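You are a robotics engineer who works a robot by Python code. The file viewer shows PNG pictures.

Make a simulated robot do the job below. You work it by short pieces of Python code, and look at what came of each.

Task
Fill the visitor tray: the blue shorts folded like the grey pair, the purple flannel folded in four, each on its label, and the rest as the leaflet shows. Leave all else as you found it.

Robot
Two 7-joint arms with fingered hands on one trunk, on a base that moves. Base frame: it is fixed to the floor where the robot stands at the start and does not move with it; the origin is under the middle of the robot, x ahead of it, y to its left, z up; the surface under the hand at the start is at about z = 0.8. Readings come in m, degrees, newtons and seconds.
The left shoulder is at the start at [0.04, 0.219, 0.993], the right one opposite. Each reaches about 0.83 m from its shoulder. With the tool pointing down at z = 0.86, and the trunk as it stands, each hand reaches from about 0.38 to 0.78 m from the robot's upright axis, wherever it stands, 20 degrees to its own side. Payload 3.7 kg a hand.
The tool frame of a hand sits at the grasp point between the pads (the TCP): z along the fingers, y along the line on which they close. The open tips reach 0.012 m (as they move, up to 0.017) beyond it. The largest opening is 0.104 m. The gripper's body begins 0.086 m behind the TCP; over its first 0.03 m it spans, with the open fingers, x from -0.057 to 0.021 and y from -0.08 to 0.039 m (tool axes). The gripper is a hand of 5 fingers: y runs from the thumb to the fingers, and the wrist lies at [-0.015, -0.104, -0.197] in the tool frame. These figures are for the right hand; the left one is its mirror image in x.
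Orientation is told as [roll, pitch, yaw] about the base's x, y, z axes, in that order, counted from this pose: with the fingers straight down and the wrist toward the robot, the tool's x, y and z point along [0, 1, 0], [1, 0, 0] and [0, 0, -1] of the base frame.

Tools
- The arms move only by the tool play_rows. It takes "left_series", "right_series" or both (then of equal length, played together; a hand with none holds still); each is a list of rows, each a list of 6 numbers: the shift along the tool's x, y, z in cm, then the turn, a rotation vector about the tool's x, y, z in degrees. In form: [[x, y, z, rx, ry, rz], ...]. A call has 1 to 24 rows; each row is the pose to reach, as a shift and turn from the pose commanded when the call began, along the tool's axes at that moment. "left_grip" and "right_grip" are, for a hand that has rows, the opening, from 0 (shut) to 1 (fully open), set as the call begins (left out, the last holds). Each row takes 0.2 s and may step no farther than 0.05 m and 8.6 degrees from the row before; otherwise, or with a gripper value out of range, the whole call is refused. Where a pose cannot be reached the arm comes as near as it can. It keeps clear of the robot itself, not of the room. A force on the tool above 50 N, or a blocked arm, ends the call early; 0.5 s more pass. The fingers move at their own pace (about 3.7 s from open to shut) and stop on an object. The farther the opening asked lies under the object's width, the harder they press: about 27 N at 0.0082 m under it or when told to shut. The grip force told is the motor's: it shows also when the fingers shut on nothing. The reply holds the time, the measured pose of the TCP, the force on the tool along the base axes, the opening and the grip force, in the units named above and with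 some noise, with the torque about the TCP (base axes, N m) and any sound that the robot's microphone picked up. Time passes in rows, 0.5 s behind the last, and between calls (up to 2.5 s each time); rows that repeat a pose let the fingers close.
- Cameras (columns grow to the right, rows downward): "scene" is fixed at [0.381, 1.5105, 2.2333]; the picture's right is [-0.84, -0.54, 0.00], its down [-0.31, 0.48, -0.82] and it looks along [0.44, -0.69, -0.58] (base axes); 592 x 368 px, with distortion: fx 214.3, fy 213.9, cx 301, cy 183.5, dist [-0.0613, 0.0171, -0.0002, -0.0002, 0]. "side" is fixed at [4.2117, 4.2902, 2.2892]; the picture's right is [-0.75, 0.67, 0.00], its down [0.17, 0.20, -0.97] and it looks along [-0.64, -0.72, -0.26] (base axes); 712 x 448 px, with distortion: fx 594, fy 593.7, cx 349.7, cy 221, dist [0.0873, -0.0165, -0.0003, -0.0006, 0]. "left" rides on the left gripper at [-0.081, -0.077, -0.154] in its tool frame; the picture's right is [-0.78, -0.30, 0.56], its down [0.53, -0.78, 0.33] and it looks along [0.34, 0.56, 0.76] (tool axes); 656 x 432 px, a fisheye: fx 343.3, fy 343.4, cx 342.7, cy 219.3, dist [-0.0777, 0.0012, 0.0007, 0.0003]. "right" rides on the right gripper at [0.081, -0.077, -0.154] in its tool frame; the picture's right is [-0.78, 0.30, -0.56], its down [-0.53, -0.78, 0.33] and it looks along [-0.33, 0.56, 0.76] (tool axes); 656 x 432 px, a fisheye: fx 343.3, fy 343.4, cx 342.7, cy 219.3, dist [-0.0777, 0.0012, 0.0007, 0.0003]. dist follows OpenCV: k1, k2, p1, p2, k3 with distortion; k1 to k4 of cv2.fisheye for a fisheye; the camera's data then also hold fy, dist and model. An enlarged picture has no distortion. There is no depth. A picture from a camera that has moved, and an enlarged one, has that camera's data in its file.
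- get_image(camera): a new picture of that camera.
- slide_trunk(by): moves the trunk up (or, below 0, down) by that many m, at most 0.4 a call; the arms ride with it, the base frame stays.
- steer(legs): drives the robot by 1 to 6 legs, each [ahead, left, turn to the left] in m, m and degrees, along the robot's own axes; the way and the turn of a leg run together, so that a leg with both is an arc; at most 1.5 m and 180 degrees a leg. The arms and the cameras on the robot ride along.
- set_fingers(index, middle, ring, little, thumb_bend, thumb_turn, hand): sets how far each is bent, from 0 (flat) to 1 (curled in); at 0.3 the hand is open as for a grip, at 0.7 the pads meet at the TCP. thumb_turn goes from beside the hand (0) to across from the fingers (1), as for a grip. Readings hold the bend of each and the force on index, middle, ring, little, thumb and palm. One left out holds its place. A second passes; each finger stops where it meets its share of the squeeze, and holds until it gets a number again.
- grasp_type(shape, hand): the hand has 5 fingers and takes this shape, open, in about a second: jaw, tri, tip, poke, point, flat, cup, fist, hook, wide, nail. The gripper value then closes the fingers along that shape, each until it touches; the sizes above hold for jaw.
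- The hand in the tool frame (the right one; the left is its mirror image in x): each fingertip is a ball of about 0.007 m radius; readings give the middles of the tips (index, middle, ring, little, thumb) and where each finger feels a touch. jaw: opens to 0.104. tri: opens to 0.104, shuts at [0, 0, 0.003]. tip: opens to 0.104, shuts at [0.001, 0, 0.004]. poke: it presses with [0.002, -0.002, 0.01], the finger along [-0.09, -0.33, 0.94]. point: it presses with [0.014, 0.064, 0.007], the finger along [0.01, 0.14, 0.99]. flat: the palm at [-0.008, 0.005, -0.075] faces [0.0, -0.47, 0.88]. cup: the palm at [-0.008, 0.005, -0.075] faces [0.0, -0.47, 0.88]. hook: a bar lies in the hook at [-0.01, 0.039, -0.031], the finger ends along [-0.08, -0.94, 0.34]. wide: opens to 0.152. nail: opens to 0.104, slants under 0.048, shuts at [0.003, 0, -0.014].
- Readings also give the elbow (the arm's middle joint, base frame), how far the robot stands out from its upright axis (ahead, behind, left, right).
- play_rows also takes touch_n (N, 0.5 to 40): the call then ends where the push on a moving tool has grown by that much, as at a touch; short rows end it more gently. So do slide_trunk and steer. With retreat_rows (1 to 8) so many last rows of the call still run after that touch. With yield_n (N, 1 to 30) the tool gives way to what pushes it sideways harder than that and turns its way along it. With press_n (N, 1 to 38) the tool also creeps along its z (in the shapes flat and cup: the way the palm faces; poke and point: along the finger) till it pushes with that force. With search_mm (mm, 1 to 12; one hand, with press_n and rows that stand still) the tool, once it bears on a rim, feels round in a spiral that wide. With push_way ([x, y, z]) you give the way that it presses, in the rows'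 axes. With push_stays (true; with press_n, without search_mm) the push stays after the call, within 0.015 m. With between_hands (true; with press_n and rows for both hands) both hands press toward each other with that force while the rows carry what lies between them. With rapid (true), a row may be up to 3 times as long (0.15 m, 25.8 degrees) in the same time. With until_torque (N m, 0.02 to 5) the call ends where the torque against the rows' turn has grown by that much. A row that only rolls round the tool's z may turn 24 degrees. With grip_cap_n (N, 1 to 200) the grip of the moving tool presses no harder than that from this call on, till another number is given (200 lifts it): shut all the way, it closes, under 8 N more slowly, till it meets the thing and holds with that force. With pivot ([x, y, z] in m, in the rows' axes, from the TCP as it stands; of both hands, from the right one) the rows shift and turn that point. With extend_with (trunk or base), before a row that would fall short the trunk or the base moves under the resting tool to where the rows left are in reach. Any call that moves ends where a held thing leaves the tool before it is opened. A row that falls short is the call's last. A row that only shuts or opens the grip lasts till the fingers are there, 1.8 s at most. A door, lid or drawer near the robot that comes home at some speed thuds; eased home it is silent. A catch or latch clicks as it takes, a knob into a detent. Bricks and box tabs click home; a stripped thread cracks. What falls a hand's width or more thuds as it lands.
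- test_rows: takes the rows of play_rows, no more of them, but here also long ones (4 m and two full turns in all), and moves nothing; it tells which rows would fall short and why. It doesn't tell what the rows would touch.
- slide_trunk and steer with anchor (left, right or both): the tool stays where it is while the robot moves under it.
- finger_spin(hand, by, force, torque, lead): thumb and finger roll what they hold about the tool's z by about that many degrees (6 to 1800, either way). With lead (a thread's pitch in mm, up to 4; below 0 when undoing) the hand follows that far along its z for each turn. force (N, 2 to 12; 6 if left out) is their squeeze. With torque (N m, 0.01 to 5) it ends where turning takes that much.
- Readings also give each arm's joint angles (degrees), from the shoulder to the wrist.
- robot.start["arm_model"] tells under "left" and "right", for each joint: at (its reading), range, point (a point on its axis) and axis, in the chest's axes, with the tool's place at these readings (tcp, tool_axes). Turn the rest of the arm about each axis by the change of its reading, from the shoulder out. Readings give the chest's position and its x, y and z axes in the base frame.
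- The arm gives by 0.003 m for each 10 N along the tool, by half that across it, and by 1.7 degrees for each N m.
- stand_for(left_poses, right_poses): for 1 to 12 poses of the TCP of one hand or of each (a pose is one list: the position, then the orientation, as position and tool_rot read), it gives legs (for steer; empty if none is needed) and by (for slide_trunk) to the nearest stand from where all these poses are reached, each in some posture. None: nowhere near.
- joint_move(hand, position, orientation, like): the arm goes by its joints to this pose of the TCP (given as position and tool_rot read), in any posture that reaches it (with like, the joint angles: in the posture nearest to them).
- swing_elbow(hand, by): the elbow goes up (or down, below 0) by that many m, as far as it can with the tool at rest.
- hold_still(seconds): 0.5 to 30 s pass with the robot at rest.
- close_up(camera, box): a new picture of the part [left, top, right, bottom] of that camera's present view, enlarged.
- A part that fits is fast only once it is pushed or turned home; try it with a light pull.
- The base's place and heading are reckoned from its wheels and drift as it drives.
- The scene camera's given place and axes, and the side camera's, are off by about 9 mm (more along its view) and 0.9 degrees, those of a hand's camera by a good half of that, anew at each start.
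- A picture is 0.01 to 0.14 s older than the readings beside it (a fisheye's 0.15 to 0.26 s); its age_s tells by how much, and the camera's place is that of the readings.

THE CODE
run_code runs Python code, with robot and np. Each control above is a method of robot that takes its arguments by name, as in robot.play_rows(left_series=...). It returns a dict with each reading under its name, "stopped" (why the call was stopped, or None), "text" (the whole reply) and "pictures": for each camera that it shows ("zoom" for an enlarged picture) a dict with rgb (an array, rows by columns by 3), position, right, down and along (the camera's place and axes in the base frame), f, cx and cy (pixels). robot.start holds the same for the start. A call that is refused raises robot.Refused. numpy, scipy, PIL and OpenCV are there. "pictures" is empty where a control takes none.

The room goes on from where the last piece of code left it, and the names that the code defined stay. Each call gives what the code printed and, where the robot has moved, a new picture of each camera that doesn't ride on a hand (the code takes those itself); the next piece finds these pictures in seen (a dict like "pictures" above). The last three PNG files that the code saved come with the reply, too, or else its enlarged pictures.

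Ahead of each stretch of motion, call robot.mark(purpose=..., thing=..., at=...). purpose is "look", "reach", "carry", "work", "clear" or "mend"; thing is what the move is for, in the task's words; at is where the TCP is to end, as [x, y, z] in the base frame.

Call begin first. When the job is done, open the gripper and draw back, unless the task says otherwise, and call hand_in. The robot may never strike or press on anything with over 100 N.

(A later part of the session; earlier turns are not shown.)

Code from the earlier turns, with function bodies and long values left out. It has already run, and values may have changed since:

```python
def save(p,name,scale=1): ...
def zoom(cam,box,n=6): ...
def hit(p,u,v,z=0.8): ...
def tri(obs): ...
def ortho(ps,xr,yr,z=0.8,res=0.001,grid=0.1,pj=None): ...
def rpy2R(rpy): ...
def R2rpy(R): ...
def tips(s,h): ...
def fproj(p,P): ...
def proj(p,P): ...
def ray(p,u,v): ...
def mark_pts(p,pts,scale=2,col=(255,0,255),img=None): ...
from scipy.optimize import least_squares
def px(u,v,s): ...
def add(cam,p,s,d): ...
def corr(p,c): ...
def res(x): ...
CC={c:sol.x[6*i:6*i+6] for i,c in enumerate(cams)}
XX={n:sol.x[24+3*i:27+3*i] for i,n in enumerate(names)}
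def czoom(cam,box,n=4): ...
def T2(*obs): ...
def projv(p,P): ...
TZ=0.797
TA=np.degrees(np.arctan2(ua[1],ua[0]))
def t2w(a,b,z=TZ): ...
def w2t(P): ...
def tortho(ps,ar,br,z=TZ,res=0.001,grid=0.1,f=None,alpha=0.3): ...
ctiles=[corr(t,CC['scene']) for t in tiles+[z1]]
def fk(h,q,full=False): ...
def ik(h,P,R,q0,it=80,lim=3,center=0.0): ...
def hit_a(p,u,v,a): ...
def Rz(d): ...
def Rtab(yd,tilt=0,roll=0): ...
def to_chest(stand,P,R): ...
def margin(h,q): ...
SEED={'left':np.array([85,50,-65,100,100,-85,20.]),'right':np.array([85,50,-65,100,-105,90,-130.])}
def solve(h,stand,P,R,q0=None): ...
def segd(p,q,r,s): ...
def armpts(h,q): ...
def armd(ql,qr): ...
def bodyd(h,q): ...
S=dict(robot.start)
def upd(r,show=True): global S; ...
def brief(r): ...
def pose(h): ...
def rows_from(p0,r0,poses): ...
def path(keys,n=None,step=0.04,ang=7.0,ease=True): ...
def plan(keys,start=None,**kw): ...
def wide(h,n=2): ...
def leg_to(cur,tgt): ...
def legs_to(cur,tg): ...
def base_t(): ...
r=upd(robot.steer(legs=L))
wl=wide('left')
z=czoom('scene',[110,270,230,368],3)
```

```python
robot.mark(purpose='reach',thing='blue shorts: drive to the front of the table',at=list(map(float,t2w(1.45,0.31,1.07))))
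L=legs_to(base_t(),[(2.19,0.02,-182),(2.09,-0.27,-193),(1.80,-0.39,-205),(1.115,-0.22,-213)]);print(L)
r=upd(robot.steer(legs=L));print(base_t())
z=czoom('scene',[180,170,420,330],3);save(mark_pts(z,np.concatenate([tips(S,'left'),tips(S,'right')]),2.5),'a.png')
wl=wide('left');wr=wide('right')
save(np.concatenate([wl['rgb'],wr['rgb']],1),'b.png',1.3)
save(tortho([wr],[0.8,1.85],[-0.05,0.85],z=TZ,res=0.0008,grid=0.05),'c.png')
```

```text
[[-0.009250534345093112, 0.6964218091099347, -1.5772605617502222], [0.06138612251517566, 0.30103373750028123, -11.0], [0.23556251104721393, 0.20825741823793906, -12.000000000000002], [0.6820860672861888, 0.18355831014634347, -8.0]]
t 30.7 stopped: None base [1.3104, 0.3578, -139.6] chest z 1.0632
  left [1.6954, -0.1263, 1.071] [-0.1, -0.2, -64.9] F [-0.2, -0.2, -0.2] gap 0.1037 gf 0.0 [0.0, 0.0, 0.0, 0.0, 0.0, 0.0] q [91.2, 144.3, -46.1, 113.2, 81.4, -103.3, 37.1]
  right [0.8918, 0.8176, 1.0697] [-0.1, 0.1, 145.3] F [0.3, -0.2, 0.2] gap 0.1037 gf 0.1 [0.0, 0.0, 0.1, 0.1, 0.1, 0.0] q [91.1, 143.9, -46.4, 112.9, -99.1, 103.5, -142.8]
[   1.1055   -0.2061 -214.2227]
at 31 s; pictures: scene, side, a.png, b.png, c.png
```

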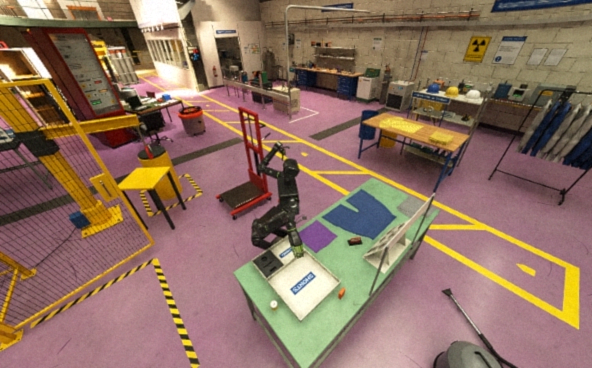

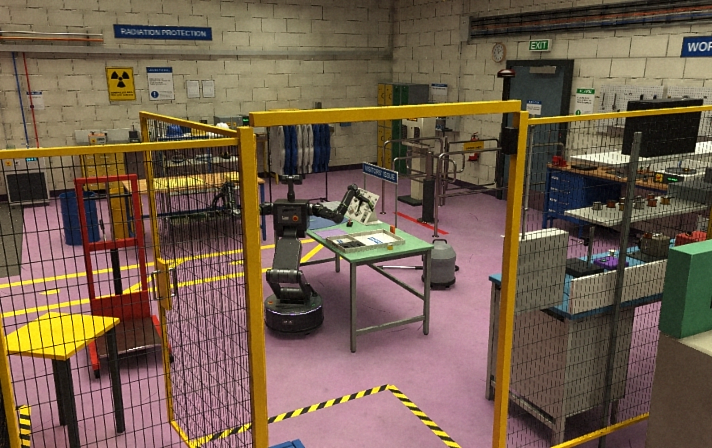

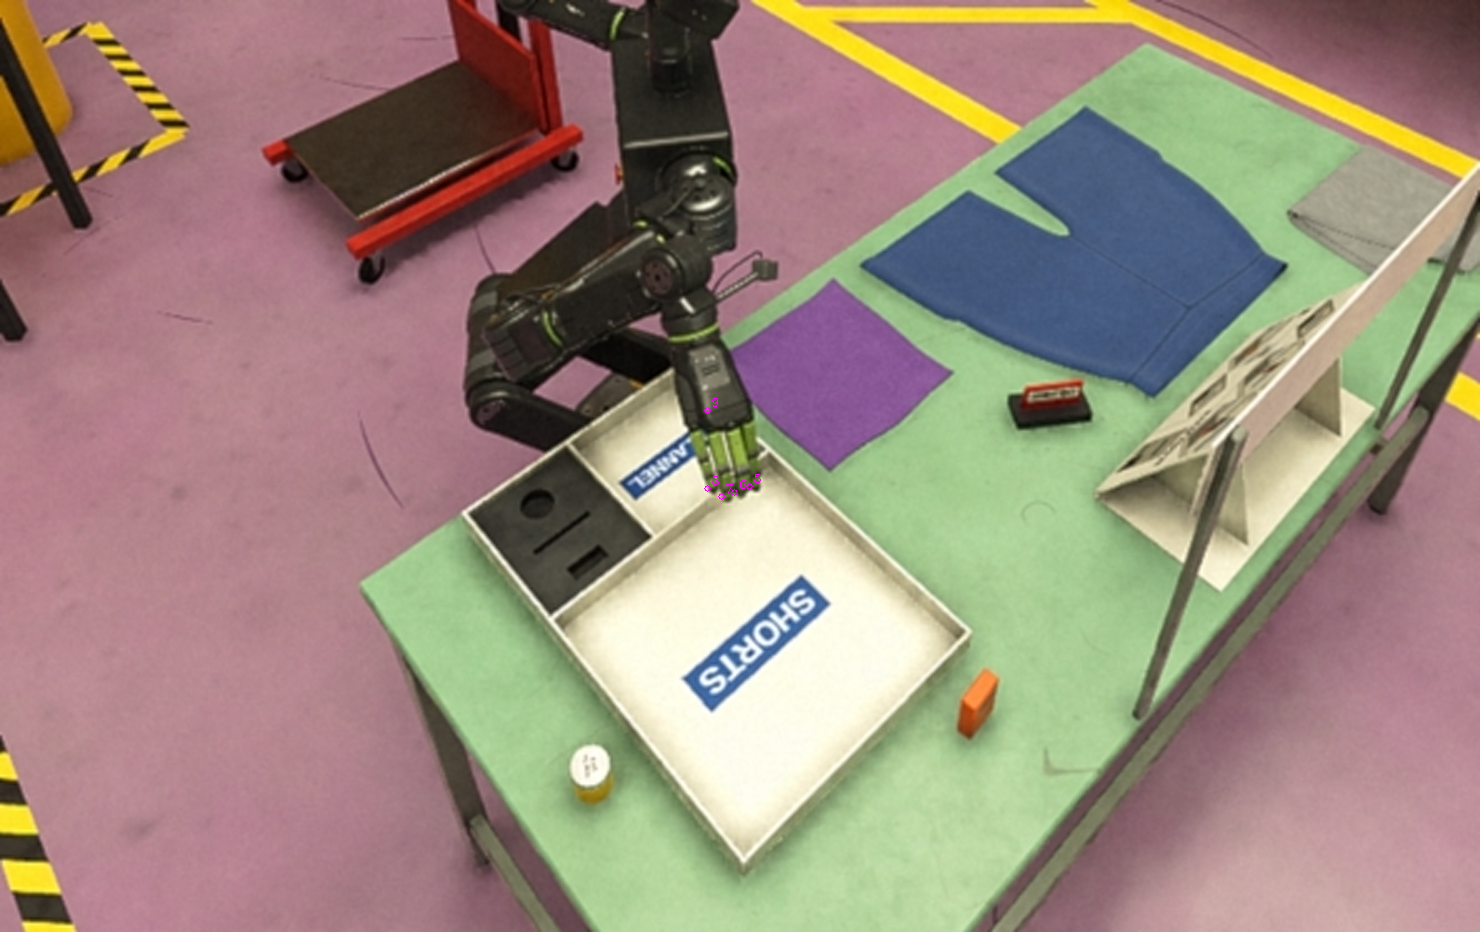

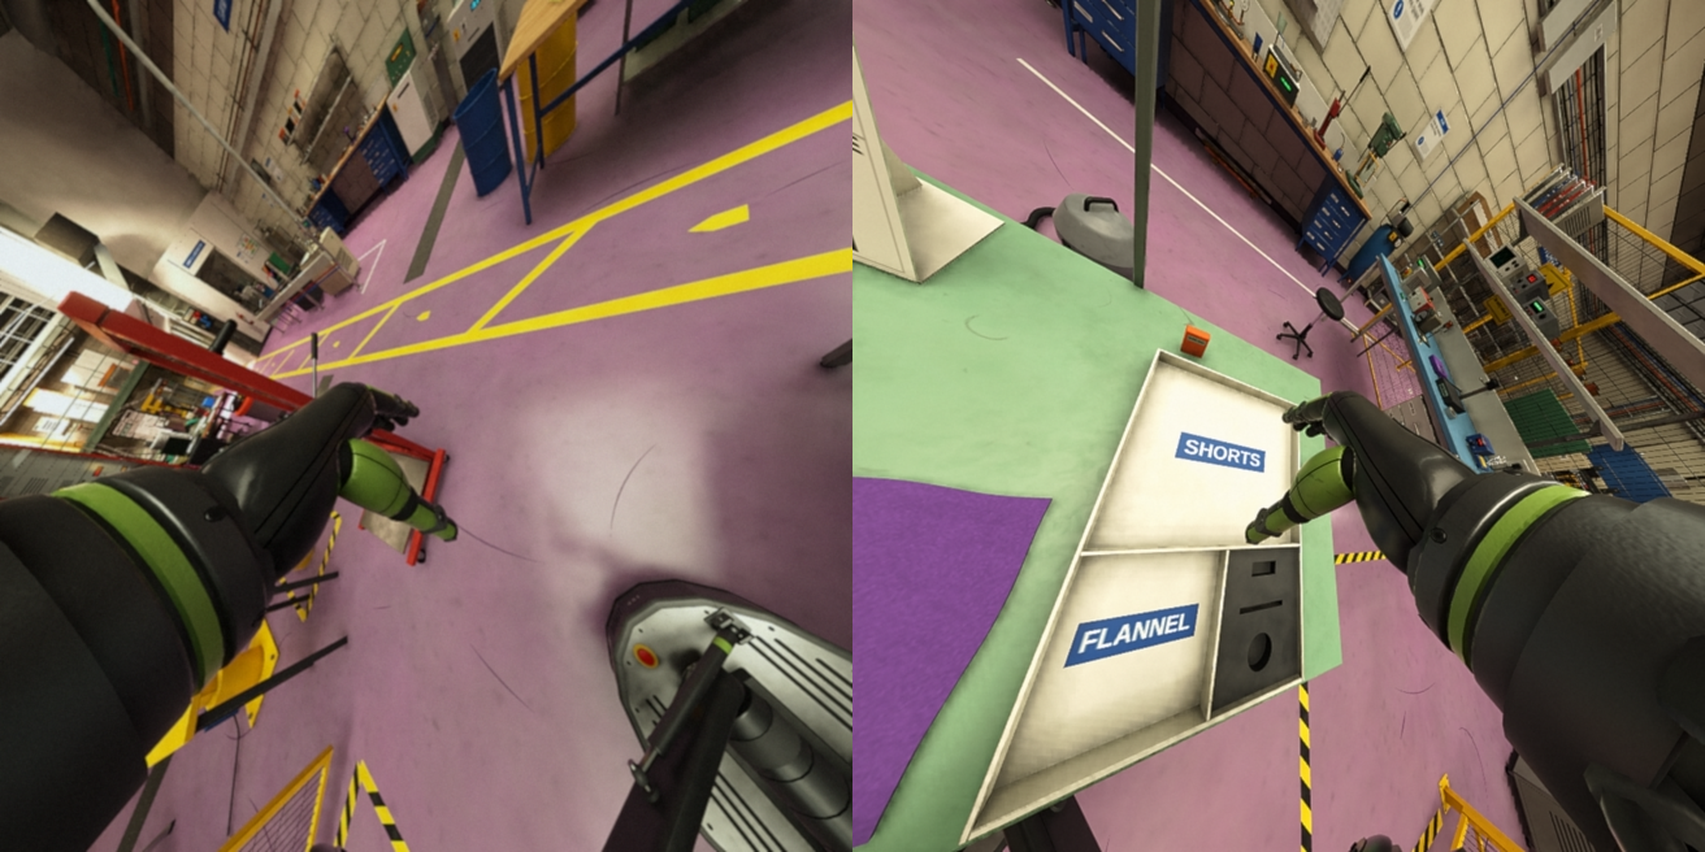

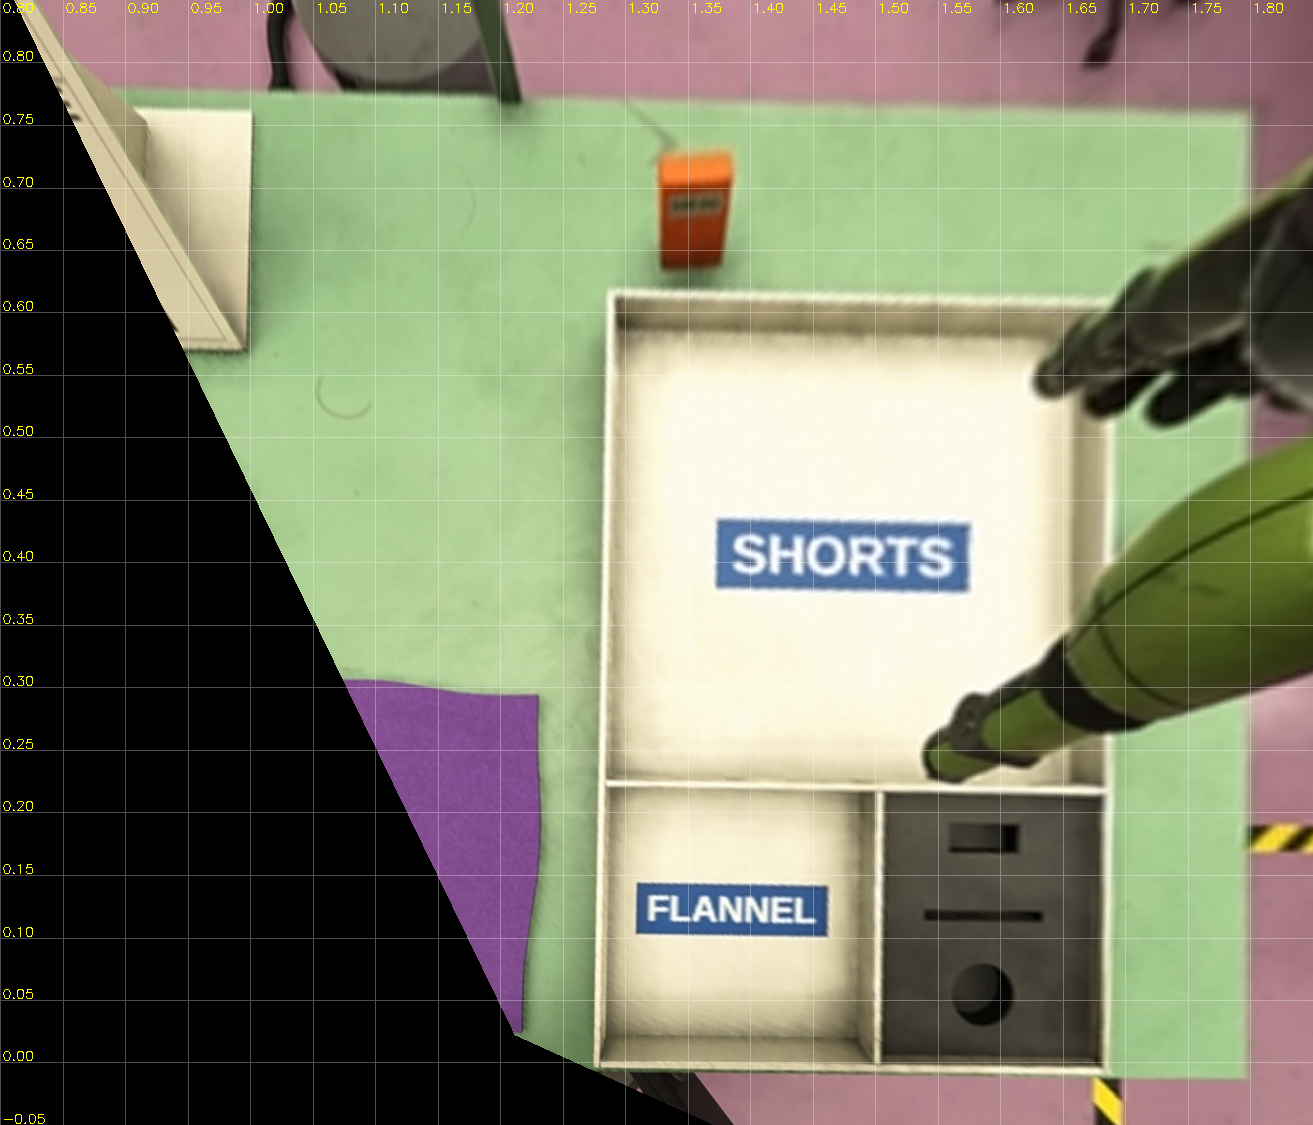

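```python
LM={n:w2t(XX[n]) for n in ['A','C','D','t1','t2','t3','t4','st','stb','f1','f2','f3','f4','lab']}
DR=np.zeros(3)   # drift: table->odom = rotate by DR[2] about (1,0.3), then shift
PV=np.array([1.0,0.3])
def t2o(a,b,z=TZ,D=None):
    D=DR if D is None else D
    c,s=np.cos(np.radians(D[2])),np.sin(np.radians(D[2]));a=np.asarray(a,float)-PV[0];b=np.asarray(b,float)-PV[1]
    return t2w(PV[0]+c*a-s*b+D[0],PV[1]+s*a+c*b+D[1],z)
def o2t(P,D=None):
    D=DR if D is None else D
    q=w2t(P);c,s=np.cos(np.radians(D[2])),np.sin(np.radians(D[2]));a=q[...,0]-PV[0]-D[0];b=q[...,1]-PV[1]-D[1]
    return np.stack([PV[0]+c*a+s*b,PV[1]-s*a+c*b,q[...,2]],-1)
def Ro(Rt): return Rz(TA+DR[2])@Rt
def Rt_(R): return Rz(TA+DR[2]).T@R
def TP(a,b,z,yd,tilt=0,roll=0): return t2o(a,b,z),Ro(Rtab(yd,tilt,roll))
def base_t():
    x,y,h=S['robot x, y, heading'];p=o2t(np.array([x,y,0.]));return np.array([p[0],p[1],(h-TA-DR[2]+90)%360-90])
def fit_drift(obs):
    def f(D):
        return np.concatenate([(o2t(hit(p,*uv,z=L[2]),D)-L)[:2] for p,uv,L in obs])
    s=least_squares(f,DR);return s.x,s.fun.reshape(-1,2)
obs=[(wr,px(u-853,v,1.3),LM[n]) for n,(u,v) in dict(t3=(1159,350),t2=(962,845),st=(918,282),stb=(1004,222),f4=(1052,499),A=(1341,664),lab=(1175,457)).items()]
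DR,e=fit_drift(obs);print(DR,np.round(e*1000,1));print(base_t())
# shorts outline from the scene camera, at cloth height
save(tortho(ctiles,[0.25,1.0],[0.0,0.6],z=0.805,res=0.0006,grid=0.05),'a.png')
st=(*base_t(),1.063)
for h,P,yd in (('right',(0.79,0.47,0.93),165),('left',(0.895,0.08,0.92),150)):
    print(h,solve(h,st,P,Rtab(yd)))
```

```text
[ 0.0002  0.0024 -1.0872] [[ 1.2 -1.2]
 [ 2.4 -4.1]
 [-1.4  1.9]
 [ 0.  -0.7]
 [-0.4  2.4]
 [-2.   0.6]
 [ 0.2  1.2]]
[  1.1149  -0.2064 146.8644]
right (array([ 81.6508,  47.2204, -57.5286,  57.1734,  78.3225, -72.4038, -13.0308]), np.float64(1.9172786861955648e-07))
left (array([110.9948,  -6.7921, -93.7727, 109.2728,  75.2459, -95.1643, 118.715 ]), np.float64(2.0071131652762573e-07))
at 31 s; pictures: a.png
```

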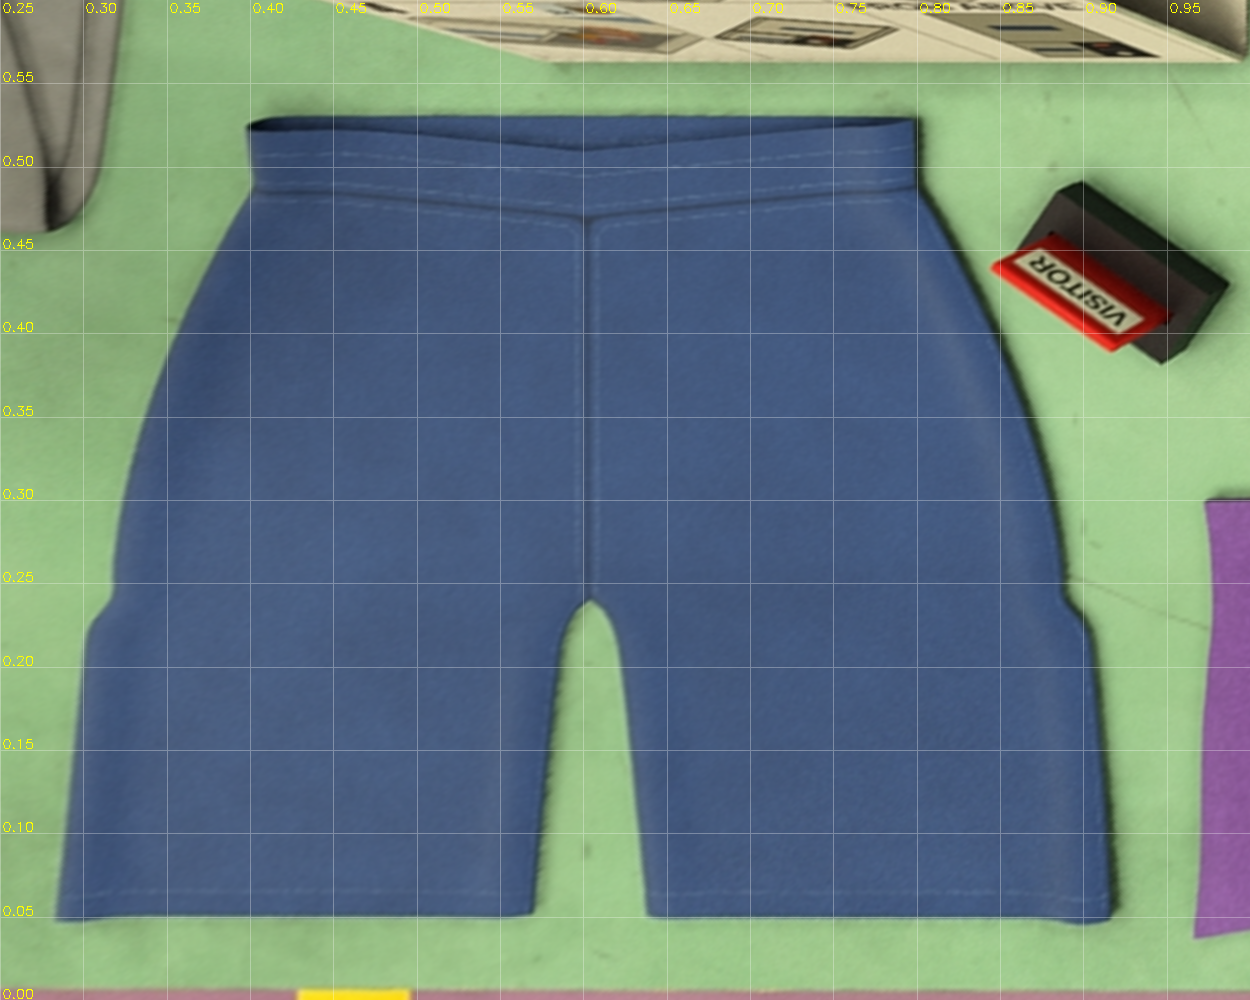

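```python
def chest2t(p,st): return Rz(st[2])@p+np.array([st[0],st[1],st[3]])
q0=np.array(S['right_joint angles'])
for tgt,yd in (((0.84,0.42,1.0),160),((1.0,0.36,1.05),140)):
    q1,e=solve('right',st,tgt,Rtab(yd));print(np.round(q1),e)
    A=chest2t(fk('right',q0)[0],st);B=np.array(tgt)
    for s_ in np.linspace(0,1,11):
        P,R,pts,_=fk('right',q0+(q1-q0)*s_,True);P=chest2t(P,st)
        t=np.clip((P-A)@(B-A)/((B-A)@(B-A)),0,1)
        print(round(s_,1),P.round(2),'dev',np.linalg.norm(P-A-t*(B-A)).round(2),'wrist',chest2t(pts[5],st).round(2),'elb',chest2t(pts[3],st).round(2))
```

```text
[ 89.  59. -62.  80.  80. -80.   6.] 1.2629232353682863e-07
0.0 [1.43 0.33 1.07] dev 0.0 wrist [1.42 0.22 1.27] elb [1.52 0.03 1.07]
0.1 [1.3  0.38 1.1 ] dev 0.06 wrist [1.39 0.27 1.27] elb [1.51 0.08 1.07]
0.2 [1.18 0.39 1.17] dev 0.13 wrist [1.36 0.3  1.26] elb [1.49 0.12 1.07]
0.3 [1.11 0.39 1.27] dev 0.23 wrist [1.33 0.34 1.26] elb [1.47 0.16 1.07]
0.4 [1.09 0.41 1.35] dev 0.32 wrist [1.28 0.37 1.25] elb [1.45 0.2  1.08]
0.5 [1.08 0.47 1.39] dev 0.38 wrist [1.23 0.39 1.25] elb [1.41 0.24 1.08]
0.6 [1.07 0.55 1.37] dev 0.38 wrist [1.18 0.41 1.24] elb [1.37 0.27 1.07]
0.7 [1.02 0.61 1.29] dev 0.35 wrist [1.12 0.42 1.23] elb [1.33 0.29 1.07]
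0.8 [0.94 0.61 1.18] dev 0.26 wrist [1.06 0.42 1.22] elb [1.29 0.31 1.07]
0.9 [0.88 0.54 1.07] dev 0.14 wrist [1.   0.42 1.21] elb [1.24 0.31 1.07]
1.0 [0.84 0.42 1.  ] dev 0.0 wrist [0.94 0.4  1.2 ] elb [1.19 0.32 1.07]
[ 93.  83. -55. 112.  83. -95.  33.] 2.3738807084466715e-07
0.0 [1.43 0.33 1.07] dev 0.0 wrist [1.42 0.22 1.27] elb [1.52 0.03 1.07]
0.1 [1.29 0.37 1.1 ] dev 0.05 wrist [1.39 0.25 1.26] elb [1.51 0.06 1.07]
0.2 [1.18 0.36 1.18] dev 0.12 wrist [1.36 0.27 1.26] elb [1.5  0.1  1.07]
0.3 [1.12 0.34 1.28] dev 0.22 wrist [1.33 0.29 1.26] elb [1.49 0.13 1.07]
0.4 [1.11 0.35 1.37] dev 0.31 wrist [1.3  0.3  1.26] elb [1.48 0.16 1.07]
0.5 [1.13 0.39 1.41] dev 0.36 wrist [1.27 0.31 1.26] elb [1.46 0.19 1.07]
0.6 [1.13 0.46 1.39] dev 0.35 wrist [1.23 0.32 1.25] elb [1.44 0.21 1.07]
0.7 [1.1  0.51 1.32] dev 0.31 wrist [1.2  0.32 1.25] elb [1.41 0.24 1.07]
0.8 [1.05 0.51 1.22] dev 0.23 wrist [1.16 0.32 1.25] elb [1.39 0.26 1.07]
0.9 [1.01 0.45 1.12] dev 0.12 wrist [1.12 0.31 1.25] elb [1.36 0.28 1.08]
1.0 [1.   0.36 1.05] dev 0.0 wrist [1.09 0.3  1.25] elb [1.33 0.29 1.08]
at 31 s; pictures: none, as the robot has not moved
```

```python
P,R=TP(0.98,0.35,1.05,143)
q1,e=solve('right',st,(0.98,0.35,1.05),Rtab(143))
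robot.mark(purpose='reach',thing='blue shorts, waist corner',at=P.tolist())
try:
    r=upd(robot.joint_move(hand='right',position=P.tolist(),orientation=R2rpy(R).tolist(),like=q1.tolist()))
except robot.Refused as ex: print('refused',ex)
```

```text
t 35.9 stopped: None base [1.3103, 0.3577, -139.6] chest z 1.0634
  left [1.6958, -0.1262, 1.0712] [-0.2, -0.3, -64.8] F [0.0, -0.5, -0.4] gap 0.1037 gf 0.0 [0.1, 0.0, 0.0, 0.1, 0.1, 0.0] q [91.5, 144.6, -46.1, 113.2, 81.4, -103.2, 36.8]
  right [0.7383, 0.3863, 1.0504] [-0.1, 0.0, -143.4] F [0.2, 0.0, 0.0] gap 0.1037 gf 0.0 [0.0, 0.0, 0.0, 0.0, 0.0, 0.0] q [94.3, 80.1, -57.2, 111.7, 83.2, -93.8, 32.8]
at 36 s; pictures: scene, side
```

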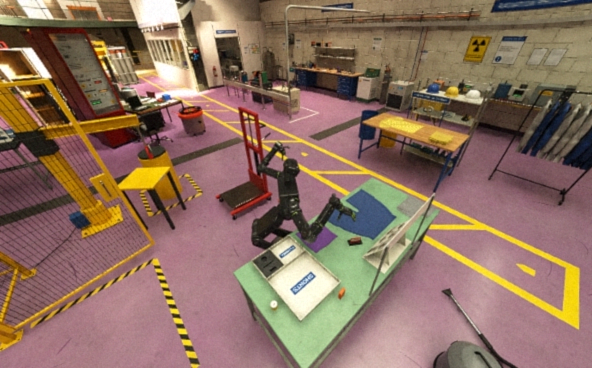

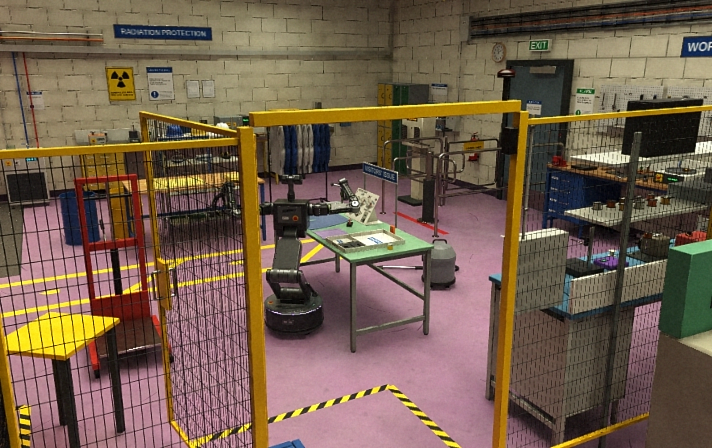

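```python
LOG=[]
def snap(h,n=3):
    acc=None
    for i in range(n):
        p=robot.get_image(camera=h)['pictures'][h]; acc=p['rgb'].astype(float) if acc is None else acc+p['rgb']
    p=dict(p);p['rgb']=acc/n;p['raw']={k:np.array(p[k]) for k in('position','right','down','along')};p['hand']=h;p['base']=list(S['robot x, y, heading'])
    LOG.append(p);return corr(p,CC[h])
pr=snap('right');wr2=wide('right')
save(pr,'a.png',2);save(wr2,'b.png',2)
K={'right':[TP(0.85,0.45,0.98,160),TP(0.787,0.487,0.875,172)],
   'left':[TP(0.66,-0.40,1.04,195),TP(0.76,-0.06,0.97,165),TP(0.90,0.085,0.875,155)]}
pl=plan(K,step=0.046,ang=8);print(len(pl['left_series']))
print(robot.test_rows(**pl)['text'])
```

```text
22
left hand would fall short: row 16, 17, 18, 19, 20, 21, 22 (row 16: joint 1, 2 at its end (1 is at the shoulder); short by 0.029 m and 3.0 degrees; another posture of the arm reaches the last pose; with extend_with the robot looks for a place from which the rows are in reach)
left fingertips at the last pose, as now bent (base frame): [[0.928, 0.196, 0.871], [0.94, 0.184, 0.87], [0.952, 0.172, 0.874], [0.965, 0.165, 0.893], [1.01, 0.28, 0.873]]
right fingertips at the last pose, as now bent (base frame): [[0.534, 0.184, 0.872], [0.518, 0.19, 0.871], [0.503, 0.198, 0.875], [0.49, 0.206, 0.894], [0.577, 0.293, 0.873]]
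at 36 s; pictures: scene, side, a.png, b.png
```

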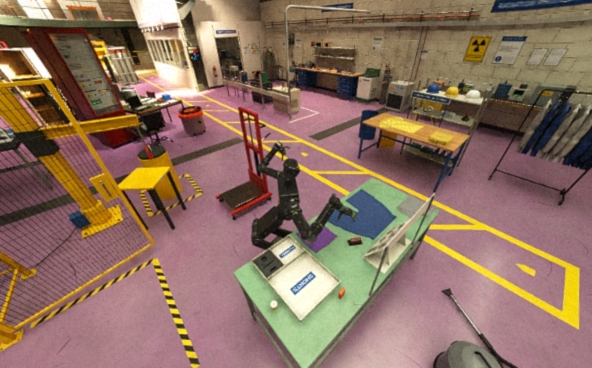

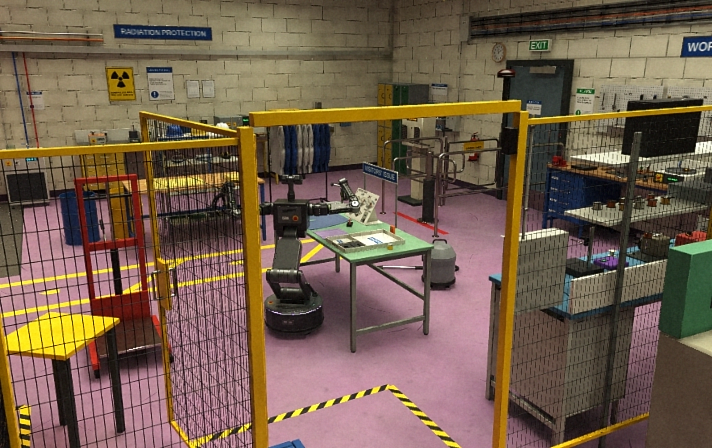

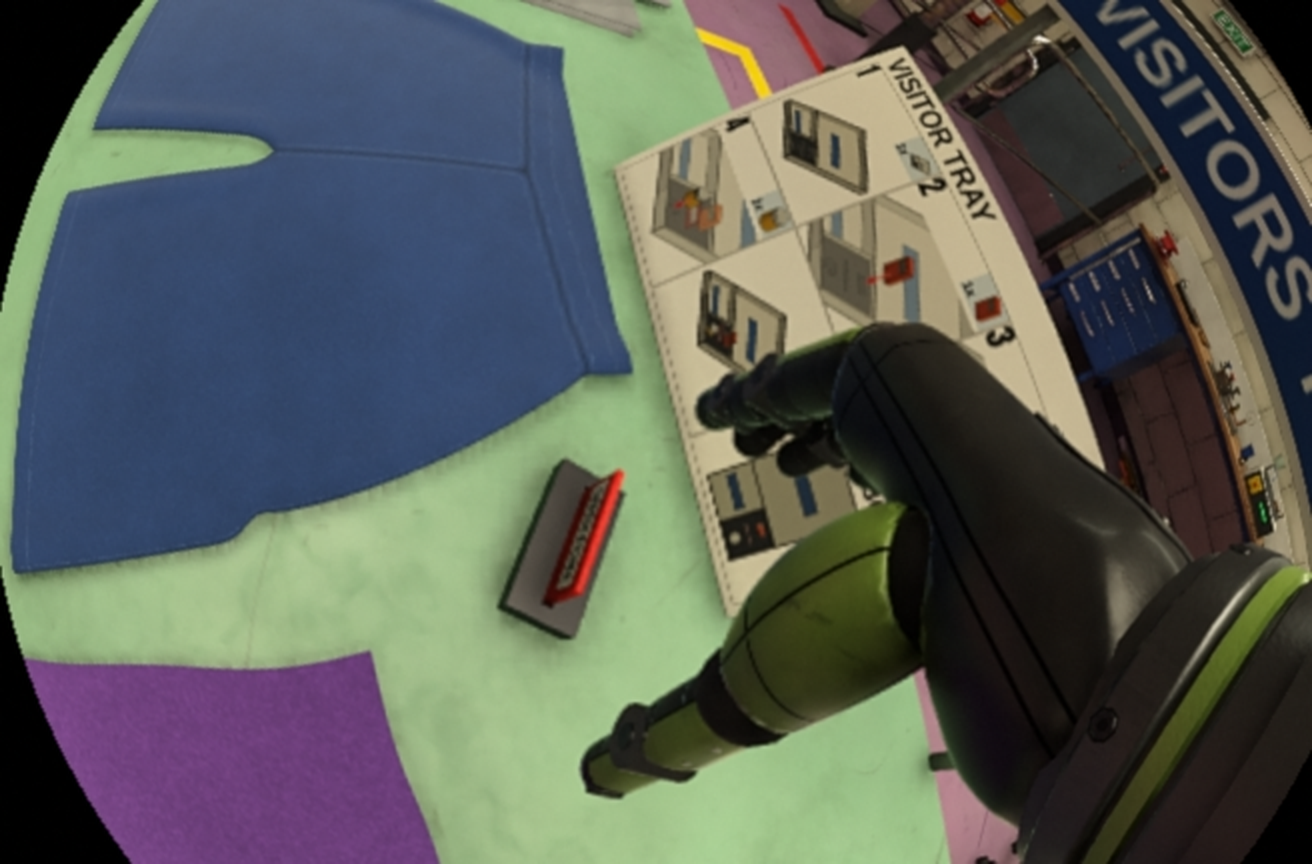

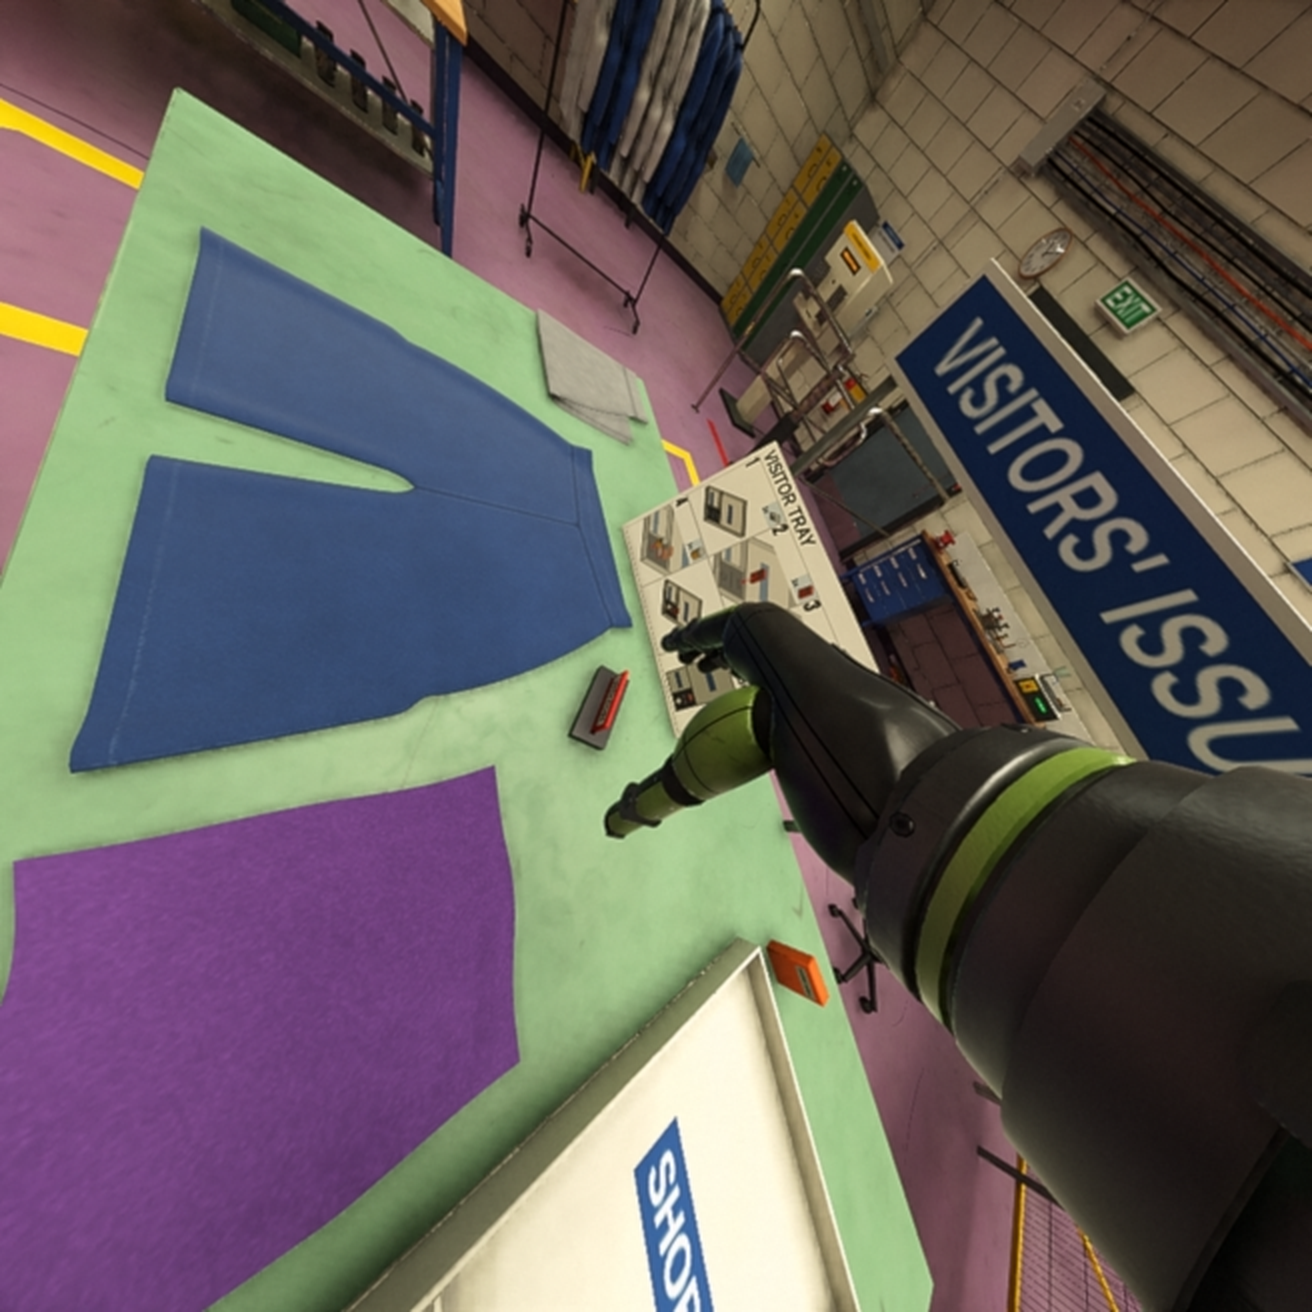

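```python
save(np.rot90(czoom('right',[300,15,560,215],4)['rgb'],1),'a.png',2)
save(tortho([pr],[0.45,1.1],[0.0,0.62],z=0.805,res=0.0007,grid=0.05,f=t2o),'b.png')
q0=np.array(S['left_joint angles'])
q1,e=solve('left',st,(0.90,0.085,0.81),Rtab(155));print(np.round(q1),e,chest2t(fk('left',q1,True)[2][3],st))
q1,e=ik('left',*to_chest(st,(0.895,0.08,0.89),Rtab(155)),q1);print(np.round(q1),e)
A=chest2t(fk('left',q0)[0],st);B=np.array((0.9,0.085,0.89))
for s_ in np.linspace(0,1,11):
    P,R,pts,_=fk('left',q0+(q1-q0)*s_,True);P=chest2t(P,st)
    t=np.clip((P-A)@(B-A)/((B-A)@(B-A)),0,1)
    print(round(s_,1),P.round(2),'dev',np.linalg.norm(P-A-t*(B-A)).round(2),'wrist',chest2t(pts[5],st).round(2),'elb',chest2t(pts[3],st).round(2))
# rows by other ways
for mid in ([TP(0.68,-0.42,0.95,190),TP(0.74,-0.08,0.90,160)],[TP(0.62,-0.42,0.98,190),TP(0.70,-0.03,0.92,150)]):
    pl=plan({'left':mid+[TP(0.895,0.08,0.875,150)]},step=0.048,ang=8);print(len(pl['left_series']),robot.test_rows(**pl)['text'][:300])
```

```text
[  86.  -10.  -98.  106.   54. -105.  123.] 2.5965468824891195e-07 [ 0.7463 -0.1353  1.0406]
[  93.   -9.  -88.  108.   62. -111.  119.] 0.00010683789051880142
0.0 [ 0.76 -0.71  1.07] dev 0.0 wrist [ 0.85 -0.65  1.27] elb [ 1.07 -0.67  1.07]
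0.1 [ 0.67 -0.65  1.05] dev 0.1 wrist [ 0.76 -0.62  1.26] elb [ 0.98 -0.68  1.07]
0.2 [ 0.6  -0.57  1.04] dev 0.18 wrist [ 0.69 -0.55  1.24] elb [ 0.9  -0.68  1.07]
0.3 [ 0.56 -0.47  1.02] dev 0.24 wrist [ 0.64 -0.47  1.23] elb [ 0.82 -0.65  1.07]
0.4 [ 0.54 -0.37  1.  ] dev 0.28 wrist [ 0.61 -0.38  1.21] elb [ 0.75 -0.6   1.08]
0.5 [ 0.54 -0.26  0.99] dev 0.29 wrist [ 0.62 -0.28  1.2 ] elb [ 0.69 -0.53  1.08]
0.6 [ 0.58 -0.16  0.97] dev 0.28 wrist [ 0.65 -0.18  1.18] elb [ 0.66 -0.46  1.08]
0.7 [ 0.63 -0.07  0.95] dev 0.24 wrist [ 0.71 -0.1   1.16] elb [ 0.65 -0.37  1.08]
0.8 [ 0.71 -0.    0.93] dev 0.17 wrist [ 0.79 -0.03  1.14] elb [ 0.66 -0.29  1.08]
0.9 [0.8  0.05 0.91] dev 0.1 wrist [0.88 0.01 1.11] elb [ 0.69 -0.21  1.08]
1.0 [0.89 0.08 0.89] dev 0.0 wrist [0.98 0.02 1.09] elb [ 0.74 -0.14  1.08]
21 left hand would fall short: row 6, 7, 8, 9, 10, 11, 12, 13, 14, 15, 16, 17, 18, 19, 20, 21 (row 6: joint 4 at its end (1 is at the shoulder); short by 0.024 m and 2.0 degrees; another posture of the arm reaches the last pose; with extend_with the robot looks for a place from which the rows are in re
22 every row is in reach
left fingertips at the last pose, as now bent (base frame): [[0.928, 0.194, 0.871], [0.939, 0.181, 0.87], [0.95, 0.168, 0.874], [0.962, 0.159, 0.893], [1.017, 0.27, 0.873]]
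at 36 s; pictures: scene, side, a.png, b.png
```

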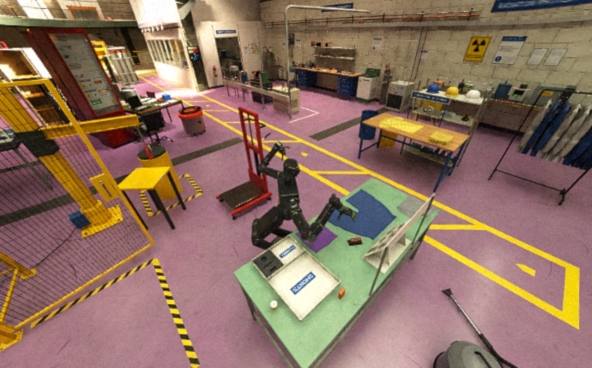

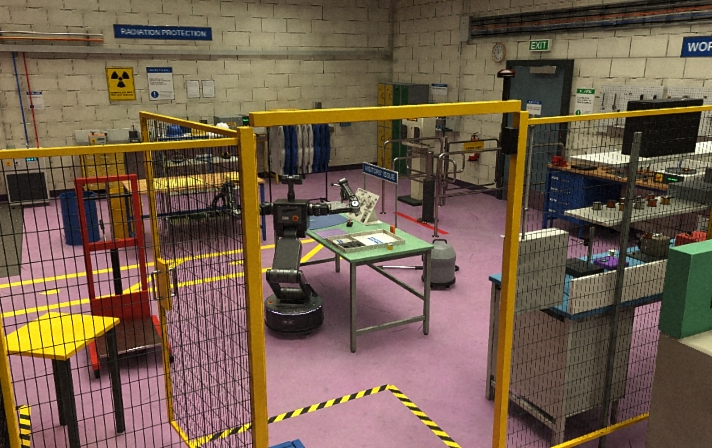

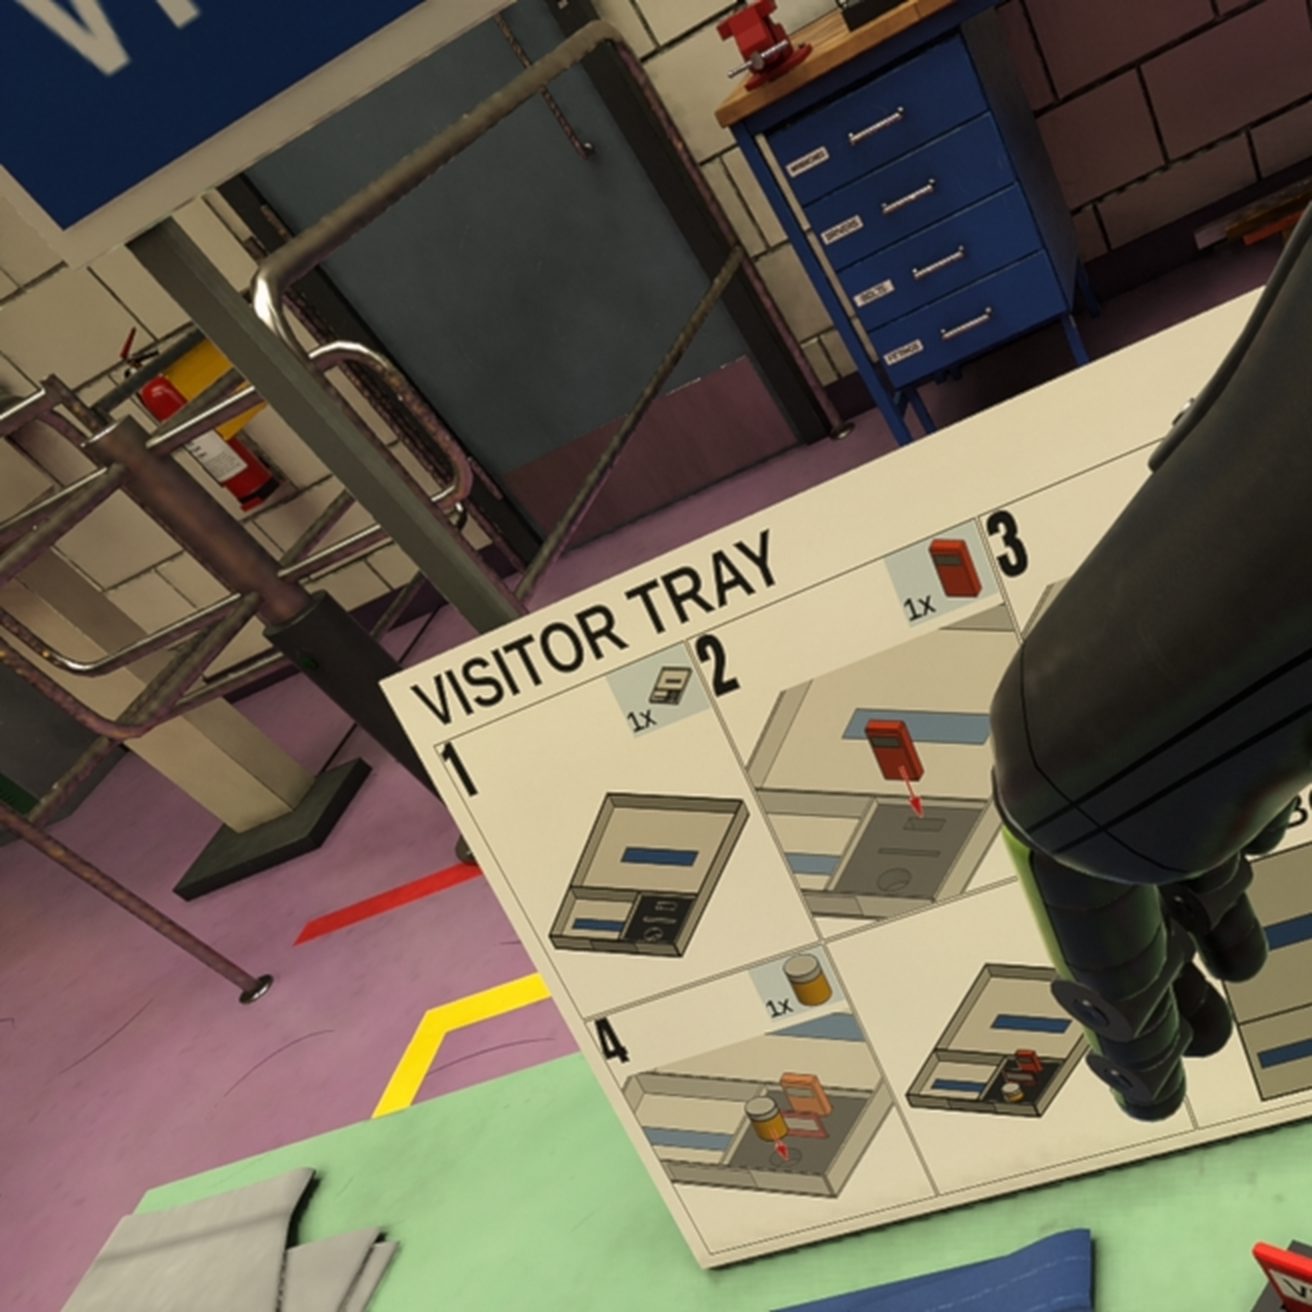

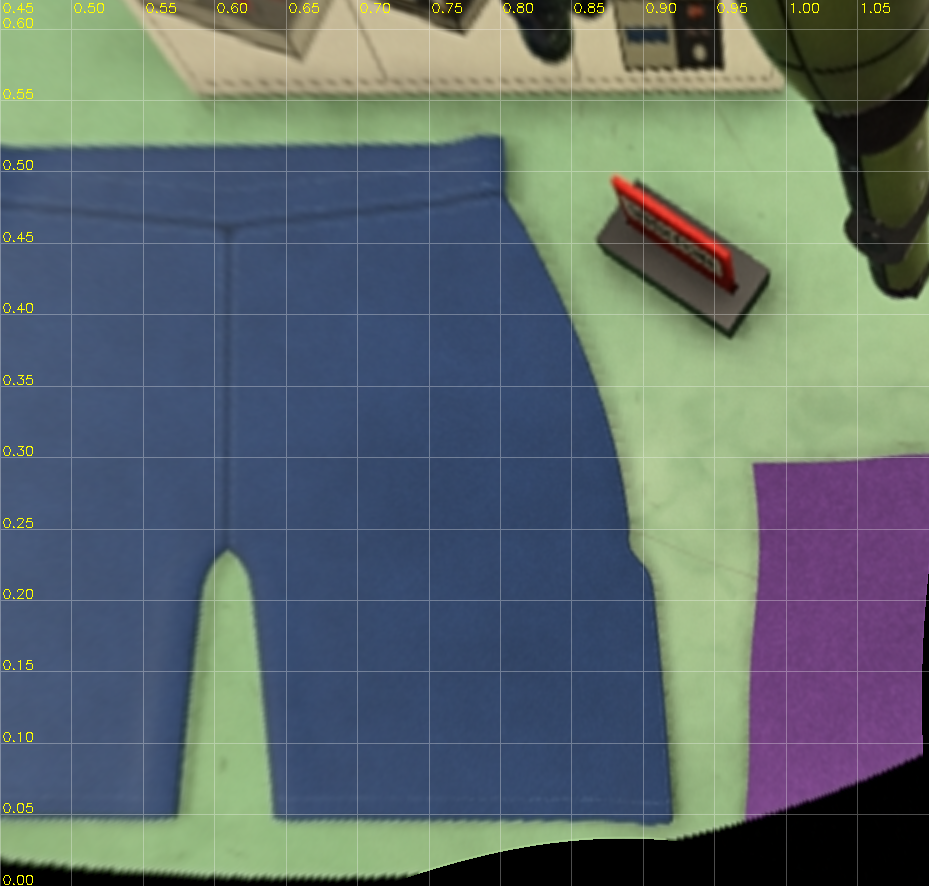

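```python
K={'right':[TP(0.85,0.45,0.97,160),TP(0.783,0.485,0.86,174)],
   'left':[TP(0.62,-0.42,0.98,190),TP(0.70,-0.03,0.92,150),TP(0.897,0.08,0.86,155)]}
pl=plan(K,step=0.047,ang=8);t=robot.test_rows(**pl)['text'];print(len(pl['left_series']),t[:300])
if t.startswith('every'):
    robot.mark(purpose='reach',thing='blue shorts, hem corner and waist corner of the right leg',at=K['left'][-1][0].tolist())
    r=upd(robot.play_rows(**pl,left_grip=0.45,right_grip=0.45));print(r['left_fingertips'],r['right_fingertips'],r['left_elbow'])
    pr=snap('right');pl_=snap('left')
    save(np.concatenate([mark_pts(pl_,tips(S,'left'),1.4),mark_pts(pr,tips(S,'right'),1.4)],1),'a.png')
    save(np.concatenate([tortho([pl_],[0.75,1.05],[-0.05,0.25],z=0.805,res=0.0005,grid=0.05,f=t2o),tortho([pr],[0.65,0.95],[0.33,0.63],z=0.805,res=0.0005,grid=0.05,f=t2o)],1),'b.png')
    for h in('left','right'): print(o2t(tips(S,h)))
```

```text
23 every row is in reach
left fingertips at the last pose, as now bent (base frame): [[0.932, 0.192, 0.856], [0.944, 0.18, 0.855], [0.956, 0.168, 0.859], [0.969, 0.16, 0.878], [1.014, 0.276, 0.858]]
right fingertips at the last pose, as now bent (base frame): [[0.537, 0.179, 0.857], [0.521, 0.185, 0.85
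t 41.7 stopped: None base [1.3103, 0.3577, -139.6] chest z 1.0616
  left [0.9748, 0.2313, 0.8592] [0.1, 0.2, -131.6] F [0.1, -0.2, -0.3] gap 0.0464 gf 0.1 [0.1, 0.1, 0.1, 0.0, 0.1, 0.1] q [96.2, -9.2, -94.7, 109.0, 63.7, -104.2, 123.8]
  right [0.5534, 0.2357, 0.8597] [0.4, 0.0, -112.5] F [0.0, 0.2, 0.1] gap 0.0467 gf 0.0 [0.0, 0.0, 0.0, 0.0, 0.0, 0.1] q [79.1, 44.0, -62.8, 45.1, 89.5, -65.9, -31.9]
   ["left joints allow a turn about the tool's z of: [230.0, -60.0]", "right joints allow a turn about the tool's z of: [120.0, -10.0]"]
[[-0.0065, 0.0298, 0.0037], [0.011, 0.0303, 0.0036], [0.0267, 0.0313, 0.0002], [0.042, 0.0332, -0.012], [0.0001, -0.0306, 0.0024]] [[0.0058, 0.0299, 0.0043], [-0.0112, 0.0305, 0.0038], [-0.0271, 0.0314, 0.0], [-0.0417, 0.0329, -0.0117], [0.0001, -0.0309, 0.0032]] [1.1411, 0.0189, 1.0942]
[[0.8743 0.0981 0.8554]
 [0.8664 0.0825 0.8555]
 [0.8588 0.0687 0.8589]
 [0.8506 0.0557 0.8712]
 [0.9262 0.0665 0.8569]]
[[0.753  0.4823 0.8554]
 [0.7541 0.4992 0.8558]
 [0.7549 0.5152 0.8595]
 [0.755  0.5299 0.8711]
 [0.814  0.4816 0.8565]]
at 42 s; pictures: scene, side, a.png, b.png
```

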